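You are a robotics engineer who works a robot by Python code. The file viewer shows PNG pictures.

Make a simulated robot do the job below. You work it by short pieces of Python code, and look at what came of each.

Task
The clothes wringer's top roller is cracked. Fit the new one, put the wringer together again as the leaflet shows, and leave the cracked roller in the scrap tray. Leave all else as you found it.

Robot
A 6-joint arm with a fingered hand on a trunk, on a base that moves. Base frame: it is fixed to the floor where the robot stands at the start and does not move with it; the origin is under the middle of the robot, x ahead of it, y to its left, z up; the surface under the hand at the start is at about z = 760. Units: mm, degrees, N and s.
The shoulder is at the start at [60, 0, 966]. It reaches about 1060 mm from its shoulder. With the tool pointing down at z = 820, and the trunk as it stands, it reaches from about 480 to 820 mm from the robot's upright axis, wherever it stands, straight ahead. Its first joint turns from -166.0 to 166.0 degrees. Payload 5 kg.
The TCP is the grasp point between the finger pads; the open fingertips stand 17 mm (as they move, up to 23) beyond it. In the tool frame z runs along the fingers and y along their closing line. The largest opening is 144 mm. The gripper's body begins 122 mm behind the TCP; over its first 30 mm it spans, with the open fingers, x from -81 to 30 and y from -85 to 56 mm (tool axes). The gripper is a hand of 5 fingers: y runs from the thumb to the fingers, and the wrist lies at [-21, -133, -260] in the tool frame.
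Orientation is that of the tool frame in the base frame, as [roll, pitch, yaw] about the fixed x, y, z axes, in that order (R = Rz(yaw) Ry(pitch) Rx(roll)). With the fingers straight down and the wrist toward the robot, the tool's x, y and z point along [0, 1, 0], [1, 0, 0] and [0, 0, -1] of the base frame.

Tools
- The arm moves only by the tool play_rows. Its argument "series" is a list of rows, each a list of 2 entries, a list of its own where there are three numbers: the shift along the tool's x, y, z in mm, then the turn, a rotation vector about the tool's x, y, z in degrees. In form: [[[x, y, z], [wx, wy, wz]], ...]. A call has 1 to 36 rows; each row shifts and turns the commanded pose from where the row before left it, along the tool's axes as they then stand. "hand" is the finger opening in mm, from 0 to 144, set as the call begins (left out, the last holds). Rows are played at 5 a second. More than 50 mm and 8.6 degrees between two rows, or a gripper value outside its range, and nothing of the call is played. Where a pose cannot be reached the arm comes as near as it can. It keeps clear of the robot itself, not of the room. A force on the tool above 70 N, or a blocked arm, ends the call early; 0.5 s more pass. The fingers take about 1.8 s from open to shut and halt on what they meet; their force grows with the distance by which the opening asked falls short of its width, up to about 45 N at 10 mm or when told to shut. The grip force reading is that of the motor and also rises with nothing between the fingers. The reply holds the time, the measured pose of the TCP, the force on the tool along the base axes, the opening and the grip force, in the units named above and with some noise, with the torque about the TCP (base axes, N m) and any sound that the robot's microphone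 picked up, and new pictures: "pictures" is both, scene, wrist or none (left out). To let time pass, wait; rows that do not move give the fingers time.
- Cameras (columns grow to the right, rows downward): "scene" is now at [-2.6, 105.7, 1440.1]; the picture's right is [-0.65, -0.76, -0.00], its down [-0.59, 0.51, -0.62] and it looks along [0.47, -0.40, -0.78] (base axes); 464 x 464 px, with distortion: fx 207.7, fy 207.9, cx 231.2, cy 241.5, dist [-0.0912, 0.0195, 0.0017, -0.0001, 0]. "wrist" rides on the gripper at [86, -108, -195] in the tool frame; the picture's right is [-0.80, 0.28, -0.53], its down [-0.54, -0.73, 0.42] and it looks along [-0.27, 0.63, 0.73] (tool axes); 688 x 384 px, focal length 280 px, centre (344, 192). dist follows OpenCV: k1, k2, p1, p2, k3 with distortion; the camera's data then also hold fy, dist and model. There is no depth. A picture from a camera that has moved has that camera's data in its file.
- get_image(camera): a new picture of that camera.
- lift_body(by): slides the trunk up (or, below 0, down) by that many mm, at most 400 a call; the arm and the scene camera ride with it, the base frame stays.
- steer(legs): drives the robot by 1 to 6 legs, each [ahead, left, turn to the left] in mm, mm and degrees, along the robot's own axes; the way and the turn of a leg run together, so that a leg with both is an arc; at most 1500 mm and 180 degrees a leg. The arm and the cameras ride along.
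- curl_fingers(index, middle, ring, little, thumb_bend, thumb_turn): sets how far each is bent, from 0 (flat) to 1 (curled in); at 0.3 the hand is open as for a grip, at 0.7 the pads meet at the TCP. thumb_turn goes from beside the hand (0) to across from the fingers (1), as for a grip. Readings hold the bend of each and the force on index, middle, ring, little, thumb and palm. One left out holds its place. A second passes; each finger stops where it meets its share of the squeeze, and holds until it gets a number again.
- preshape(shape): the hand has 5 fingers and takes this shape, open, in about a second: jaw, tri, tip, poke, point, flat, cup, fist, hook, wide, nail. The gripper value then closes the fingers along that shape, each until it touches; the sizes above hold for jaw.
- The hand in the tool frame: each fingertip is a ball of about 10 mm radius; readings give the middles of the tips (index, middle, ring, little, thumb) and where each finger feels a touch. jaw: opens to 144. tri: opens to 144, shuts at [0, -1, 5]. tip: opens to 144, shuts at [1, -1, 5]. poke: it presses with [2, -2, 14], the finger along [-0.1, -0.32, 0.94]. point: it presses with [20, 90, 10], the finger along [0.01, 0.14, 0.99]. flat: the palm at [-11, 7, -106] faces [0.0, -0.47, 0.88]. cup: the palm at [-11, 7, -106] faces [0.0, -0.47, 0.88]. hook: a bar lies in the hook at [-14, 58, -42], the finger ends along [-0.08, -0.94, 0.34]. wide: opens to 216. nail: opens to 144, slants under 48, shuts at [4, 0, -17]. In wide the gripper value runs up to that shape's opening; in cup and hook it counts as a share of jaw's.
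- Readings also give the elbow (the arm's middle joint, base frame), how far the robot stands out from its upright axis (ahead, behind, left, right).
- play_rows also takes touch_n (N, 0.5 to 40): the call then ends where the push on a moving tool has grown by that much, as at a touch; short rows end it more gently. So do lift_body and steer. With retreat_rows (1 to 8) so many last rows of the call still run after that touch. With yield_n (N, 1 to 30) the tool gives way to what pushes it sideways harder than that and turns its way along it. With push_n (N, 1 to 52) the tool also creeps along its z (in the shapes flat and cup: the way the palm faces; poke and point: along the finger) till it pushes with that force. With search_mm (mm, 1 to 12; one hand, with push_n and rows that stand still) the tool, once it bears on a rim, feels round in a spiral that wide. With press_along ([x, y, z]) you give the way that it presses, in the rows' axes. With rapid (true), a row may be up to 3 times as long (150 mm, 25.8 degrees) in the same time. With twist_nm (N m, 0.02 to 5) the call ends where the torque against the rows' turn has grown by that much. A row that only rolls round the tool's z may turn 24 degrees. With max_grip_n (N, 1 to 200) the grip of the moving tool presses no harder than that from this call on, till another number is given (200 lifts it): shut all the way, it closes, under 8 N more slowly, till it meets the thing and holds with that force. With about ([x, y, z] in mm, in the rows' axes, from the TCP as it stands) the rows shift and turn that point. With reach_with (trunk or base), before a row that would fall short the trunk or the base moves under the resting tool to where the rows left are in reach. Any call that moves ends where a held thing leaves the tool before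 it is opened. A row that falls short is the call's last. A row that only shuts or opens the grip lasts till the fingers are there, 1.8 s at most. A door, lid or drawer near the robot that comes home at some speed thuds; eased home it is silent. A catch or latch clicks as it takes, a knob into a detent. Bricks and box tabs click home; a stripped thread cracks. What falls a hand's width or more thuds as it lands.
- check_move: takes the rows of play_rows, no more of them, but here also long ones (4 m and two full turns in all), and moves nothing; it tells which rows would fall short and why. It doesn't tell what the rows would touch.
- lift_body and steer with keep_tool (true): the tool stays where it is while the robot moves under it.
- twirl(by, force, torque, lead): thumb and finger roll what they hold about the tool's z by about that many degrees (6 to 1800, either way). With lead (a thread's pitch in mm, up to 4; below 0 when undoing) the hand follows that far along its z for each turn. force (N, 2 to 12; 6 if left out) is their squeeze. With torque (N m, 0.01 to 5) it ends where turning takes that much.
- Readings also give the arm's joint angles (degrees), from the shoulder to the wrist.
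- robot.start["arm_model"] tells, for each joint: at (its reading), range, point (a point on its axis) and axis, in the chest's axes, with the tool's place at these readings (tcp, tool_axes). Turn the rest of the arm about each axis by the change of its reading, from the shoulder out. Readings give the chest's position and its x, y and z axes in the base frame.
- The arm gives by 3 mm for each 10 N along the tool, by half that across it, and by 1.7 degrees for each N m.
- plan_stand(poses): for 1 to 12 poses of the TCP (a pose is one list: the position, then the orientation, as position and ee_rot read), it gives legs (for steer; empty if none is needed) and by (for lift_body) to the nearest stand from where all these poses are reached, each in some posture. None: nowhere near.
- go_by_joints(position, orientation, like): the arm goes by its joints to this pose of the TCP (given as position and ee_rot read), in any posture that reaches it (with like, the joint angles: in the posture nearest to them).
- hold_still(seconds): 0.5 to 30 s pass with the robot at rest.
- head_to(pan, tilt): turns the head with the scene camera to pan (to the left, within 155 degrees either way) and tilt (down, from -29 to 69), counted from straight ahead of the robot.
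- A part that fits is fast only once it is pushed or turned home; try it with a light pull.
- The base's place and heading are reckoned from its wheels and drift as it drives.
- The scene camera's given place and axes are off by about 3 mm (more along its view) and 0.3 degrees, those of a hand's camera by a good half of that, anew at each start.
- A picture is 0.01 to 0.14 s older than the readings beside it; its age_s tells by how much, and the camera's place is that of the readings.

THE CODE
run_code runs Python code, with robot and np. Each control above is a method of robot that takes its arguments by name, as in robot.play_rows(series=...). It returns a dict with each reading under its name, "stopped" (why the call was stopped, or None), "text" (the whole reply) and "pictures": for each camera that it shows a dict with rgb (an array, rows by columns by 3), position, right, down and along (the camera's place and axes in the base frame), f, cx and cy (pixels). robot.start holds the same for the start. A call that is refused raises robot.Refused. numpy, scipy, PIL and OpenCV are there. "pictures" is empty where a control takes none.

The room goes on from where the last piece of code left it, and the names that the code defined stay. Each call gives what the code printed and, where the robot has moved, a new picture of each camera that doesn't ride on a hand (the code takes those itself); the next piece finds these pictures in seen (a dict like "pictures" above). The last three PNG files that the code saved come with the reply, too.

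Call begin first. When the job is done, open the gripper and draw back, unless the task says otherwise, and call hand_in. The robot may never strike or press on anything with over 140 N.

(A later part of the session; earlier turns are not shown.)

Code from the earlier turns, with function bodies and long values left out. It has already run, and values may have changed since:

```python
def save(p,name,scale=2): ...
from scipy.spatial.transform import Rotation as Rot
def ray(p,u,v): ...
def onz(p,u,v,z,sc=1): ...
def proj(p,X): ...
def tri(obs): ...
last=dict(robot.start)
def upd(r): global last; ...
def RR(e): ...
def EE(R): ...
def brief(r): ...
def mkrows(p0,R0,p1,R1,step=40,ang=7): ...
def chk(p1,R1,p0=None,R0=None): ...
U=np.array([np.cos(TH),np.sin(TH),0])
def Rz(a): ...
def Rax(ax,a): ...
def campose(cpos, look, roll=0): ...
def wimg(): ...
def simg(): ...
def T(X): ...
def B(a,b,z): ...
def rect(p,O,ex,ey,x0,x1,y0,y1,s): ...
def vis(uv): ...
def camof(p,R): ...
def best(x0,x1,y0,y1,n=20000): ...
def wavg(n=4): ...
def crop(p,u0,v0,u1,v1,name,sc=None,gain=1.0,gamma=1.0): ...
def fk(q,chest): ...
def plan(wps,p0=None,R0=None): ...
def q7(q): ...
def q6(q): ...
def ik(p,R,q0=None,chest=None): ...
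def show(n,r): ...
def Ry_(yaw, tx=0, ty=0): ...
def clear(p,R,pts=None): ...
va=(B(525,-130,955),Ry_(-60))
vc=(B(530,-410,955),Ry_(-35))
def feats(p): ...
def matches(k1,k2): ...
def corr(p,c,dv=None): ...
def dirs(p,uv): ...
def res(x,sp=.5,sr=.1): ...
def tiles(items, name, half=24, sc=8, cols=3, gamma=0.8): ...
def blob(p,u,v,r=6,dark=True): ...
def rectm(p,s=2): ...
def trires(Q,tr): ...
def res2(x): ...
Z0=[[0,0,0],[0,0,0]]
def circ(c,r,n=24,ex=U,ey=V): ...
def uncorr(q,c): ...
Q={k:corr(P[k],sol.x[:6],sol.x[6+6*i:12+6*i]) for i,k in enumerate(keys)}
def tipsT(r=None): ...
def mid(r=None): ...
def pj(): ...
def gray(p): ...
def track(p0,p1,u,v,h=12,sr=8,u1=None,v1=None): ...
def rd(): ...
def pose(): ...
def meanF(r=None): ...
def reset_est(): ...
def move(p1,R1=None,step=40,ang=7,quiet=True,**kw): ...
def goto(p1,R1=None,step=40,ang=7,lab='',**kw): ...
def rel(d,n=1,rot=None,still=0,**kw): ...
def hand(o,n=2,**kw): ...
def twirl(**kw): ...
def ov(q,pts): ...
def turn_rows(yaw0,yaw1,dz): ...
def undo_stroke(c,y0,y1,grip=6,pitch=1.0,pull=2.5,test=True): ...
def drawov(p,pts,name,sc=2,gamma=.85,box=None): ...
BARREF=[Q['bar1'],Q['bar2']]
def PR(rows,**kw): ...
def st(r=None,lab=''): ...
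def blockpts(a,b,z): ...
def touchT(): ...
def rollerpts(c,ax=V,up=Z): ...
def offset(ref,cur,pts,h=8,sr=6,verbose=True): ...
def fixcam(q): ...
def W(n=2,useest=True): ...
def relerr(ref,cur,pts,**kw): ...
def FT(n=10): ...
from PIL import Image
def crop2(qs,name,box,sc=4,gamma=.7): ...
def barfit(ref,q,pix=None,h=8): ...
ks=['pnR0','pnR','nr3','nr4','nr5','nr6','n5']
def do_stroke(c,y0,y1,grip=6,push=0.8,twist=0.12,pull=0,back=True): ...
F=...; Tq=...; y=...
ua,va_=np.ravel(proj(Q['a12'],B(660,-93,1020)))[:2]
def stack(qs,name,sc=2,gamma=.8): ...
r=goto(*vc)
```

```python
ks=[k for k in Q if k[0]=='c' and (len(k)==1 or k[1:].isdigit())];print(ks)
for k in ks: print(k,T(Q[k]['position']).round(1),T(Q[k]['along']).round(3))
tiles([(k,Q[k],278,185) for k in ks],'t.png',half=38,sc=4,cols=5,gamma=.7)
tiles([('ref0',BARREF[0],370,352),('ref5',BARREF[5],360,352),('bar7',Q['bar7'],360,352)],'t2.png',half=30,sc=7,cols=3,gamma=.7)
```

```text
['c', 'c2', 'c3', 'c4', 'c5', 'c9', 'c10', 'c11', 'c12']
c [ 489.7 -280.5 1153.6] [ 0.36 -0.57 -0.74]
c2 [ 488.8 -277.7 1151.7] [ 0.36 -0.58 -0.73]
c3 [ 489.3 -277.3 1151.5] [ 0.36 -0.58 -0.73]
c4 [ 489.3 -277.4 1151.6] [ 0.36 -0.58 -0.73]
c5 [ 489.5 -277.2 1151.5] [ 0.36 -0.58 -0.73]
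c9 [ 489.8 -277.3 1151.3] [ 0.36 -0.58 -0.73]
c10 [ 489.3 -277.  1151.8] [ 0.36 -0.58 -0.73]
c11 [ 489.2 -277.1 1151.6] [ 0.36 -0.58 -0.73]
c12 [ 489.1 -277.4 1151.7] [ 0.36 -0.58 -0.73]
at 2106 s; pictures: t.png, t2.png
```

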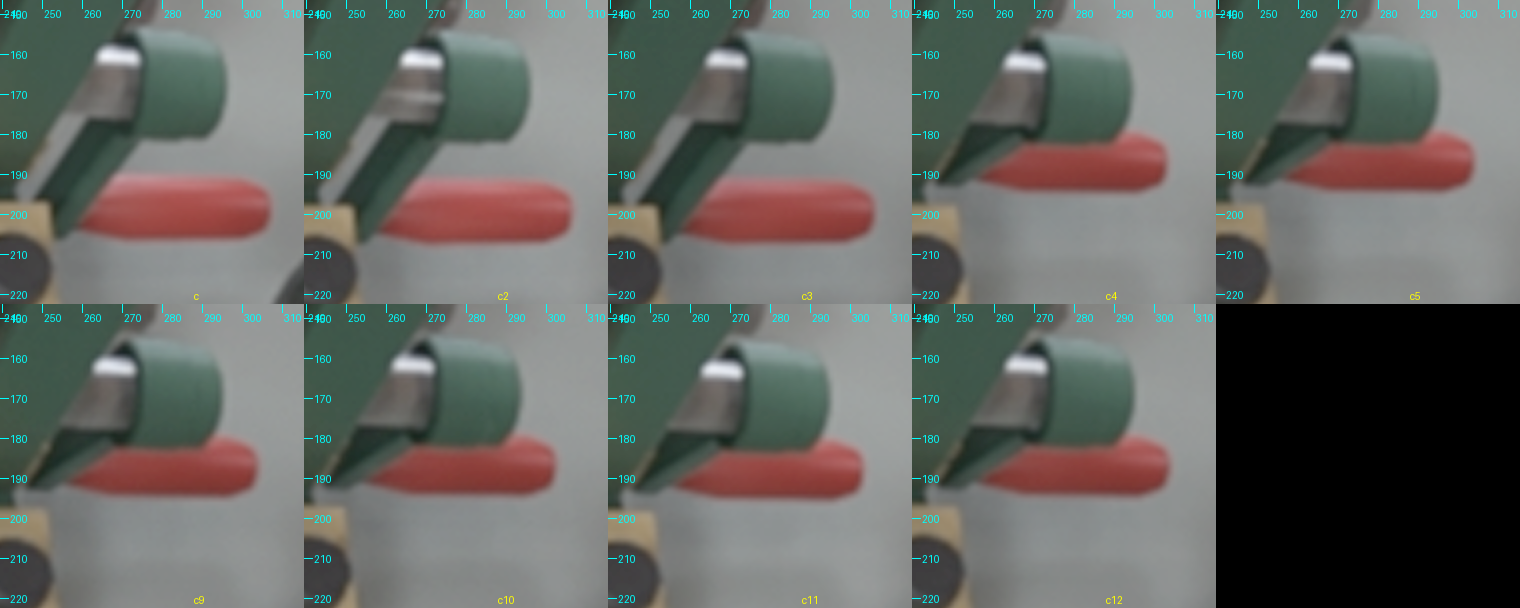

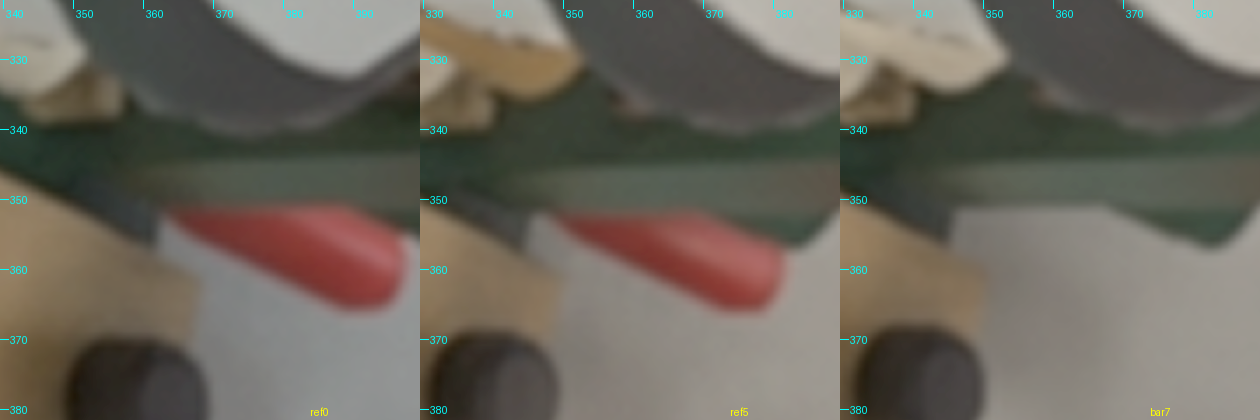

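```python
def ray(q,u,v):
    d=np.array(q['along'])+np.array(q['right'])*(u-q['cx'])/q['f']+np.array(q['down'])*(v-q['cy'])/q['f'];return np.array(q['position']),d/np.linalg.norm(d)
def tri2(rs):
    A=sum(np.eye(3)-np.outer(d,d) for o,d in rs);b=sum((np.eye(3)-np.outer(d,d))@o for o,d in rs);X=np.linalg.solve(A,b)
    return X,[np.linalg.norm(np.cross(X-o,d)) for o,d in rs]
X,res=tri2([ray(Q['c3'],303,199),ray(BARREF[5],378,359),ray(BARREF[0],394,359)]);print(T(X).round(1),np.round(res,1))
# hub centre on plane a=647.5
o,d=ray(Q['c3'],284,168);H=o+d*((647.5-o@U)/(d@U));print('hub',T(H).round(1))
Xt=T(X);Ht=T(H);Rr=np.hypot(Xt[0]-Ht[0],Xt[2]-Ht[2]);a0=np.degrees(np.arctan2(Xt[0]-Ht[0],Ht[2]-Xt[2]));print('radius',Rr,'angle before',a0)
for ang in range(-25,30,5):
    P=B(Ht[0]+Rr*np.sin(np.radians(ang)),Xt[1],Ht[2]-Rr*np.cos(np.radians(ang)));print(ang,proj(Q['c12'],P).round(1))
```

```text
[ 648.5 -475.4  799.7] [0.4 0.7 1.1]
hub [ 647.5 -408.7  887.7]
radius 88.01184848614777 angle before 0.6520467714872025
-25 [[310.  219.8]]
-20 [[308.3 216. ]]
-15 [[306.7 211.9]]
-10 [[305.4 207.7]]
-5 [[304.2 203.3]]
0 [[303.2 198.8]]
5 [[302.5 194.2]]
10 [[301.9 189.4]]
15 [[301.5 184.6]]
20 [[301.4 179.7]]
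25 [[301.4 174.8]]
at 2106 s; pictures: none, as the robot has not moved
```

```python
r=move(B(480,-440,1000),Ry_(-70));st(r)
q=W(2);Image.fromarray((255*(q['rgb']/255.)**.8).astype(np.uint8)).resize((1376,768),Image.LANCZOS).save('t.png')
r=move(B(470,-420,1085),Ry_(-50));st(r)
upd(robot.preshape(shape='jaw'));r=hand(120,3,max_grip_n=200);st(r)
r=robot.hold_still(seconds=2)
s1=robot.get_image(camera='scene')['pictures']['scene']['rgb']
s0=robot.start['pictures']['scene']['rgb']
out=Image.new('RGB',(1560,780))
for i,s in enumerate((s0,s1)): out.paste(Image.fromarray(s).crop((55,90,365,400)).resize((780,780),Image.LANCZOS),(780*i,0))
out.save('t2.png')
```

```text
t 2107.5 P [ 481.6 -438.8 1000.6] E [ 480.7 -439.5 1000.3] dR [ 0.1 -0.6 19.8] F [-0.4 -0.4  0.4] Tq [0.01 0.02 0.  ] op 39.5 gf 0.0 ff [0.1, 0.0, 0.0, 0.1, 0.0, 0.1] 
 t 2109.3 P [ 470.8 -419.7 1086.1] E [ 470.3 -419.8 1085.5] dR [-0.2  0.2 40.2] F [0.  0.2 0.9] Tq [0.   0.02 0.  ] op 39.5 gf 0.1 ff [0.1, 0.0, 0.0, 0.1, 0.1, 0.0] 
 t 2112.0 P [ 470.9 -419.8 1085.9] E [ 470.3 -419.8 1085.5] dR [-0.1 -0.1 40. ] F [0.1 0.1 0.1] Tq [-0.02  0.01  0.02] op 121.1 gf 0.1 ff [0.0, 0.0, 0.0, 0.0, 0.0, 0.0]
at 2114 s; pictures: scene, t.png, t2.png
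```

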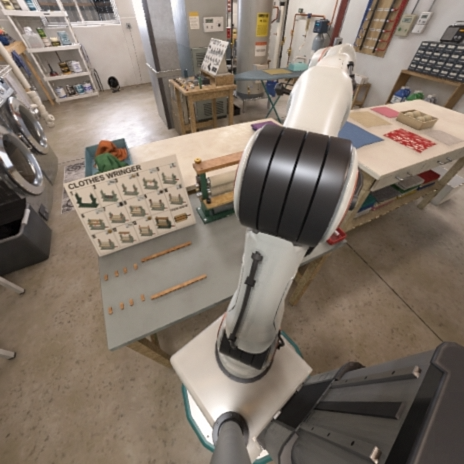

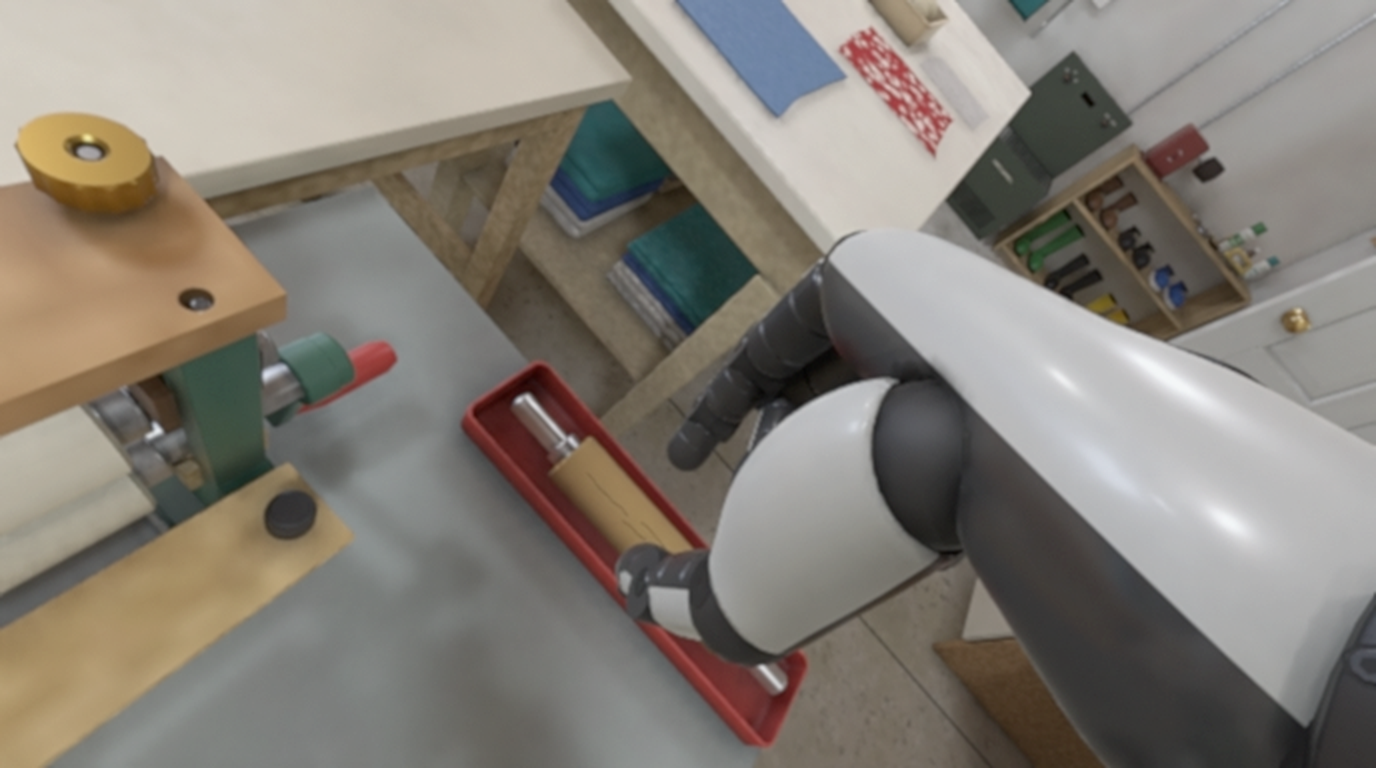

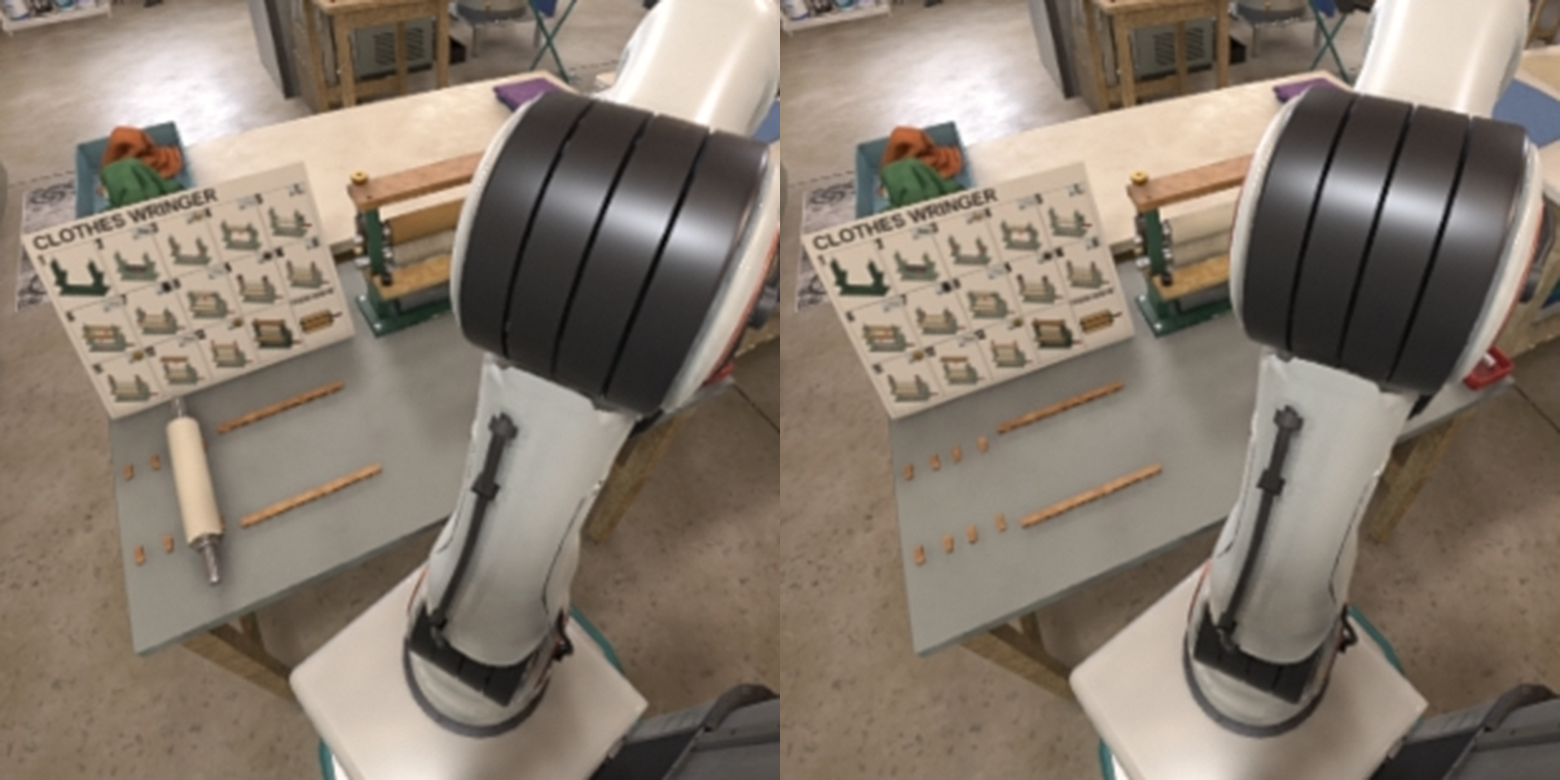

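Request:
hand_in()

```text
Handed in.
```

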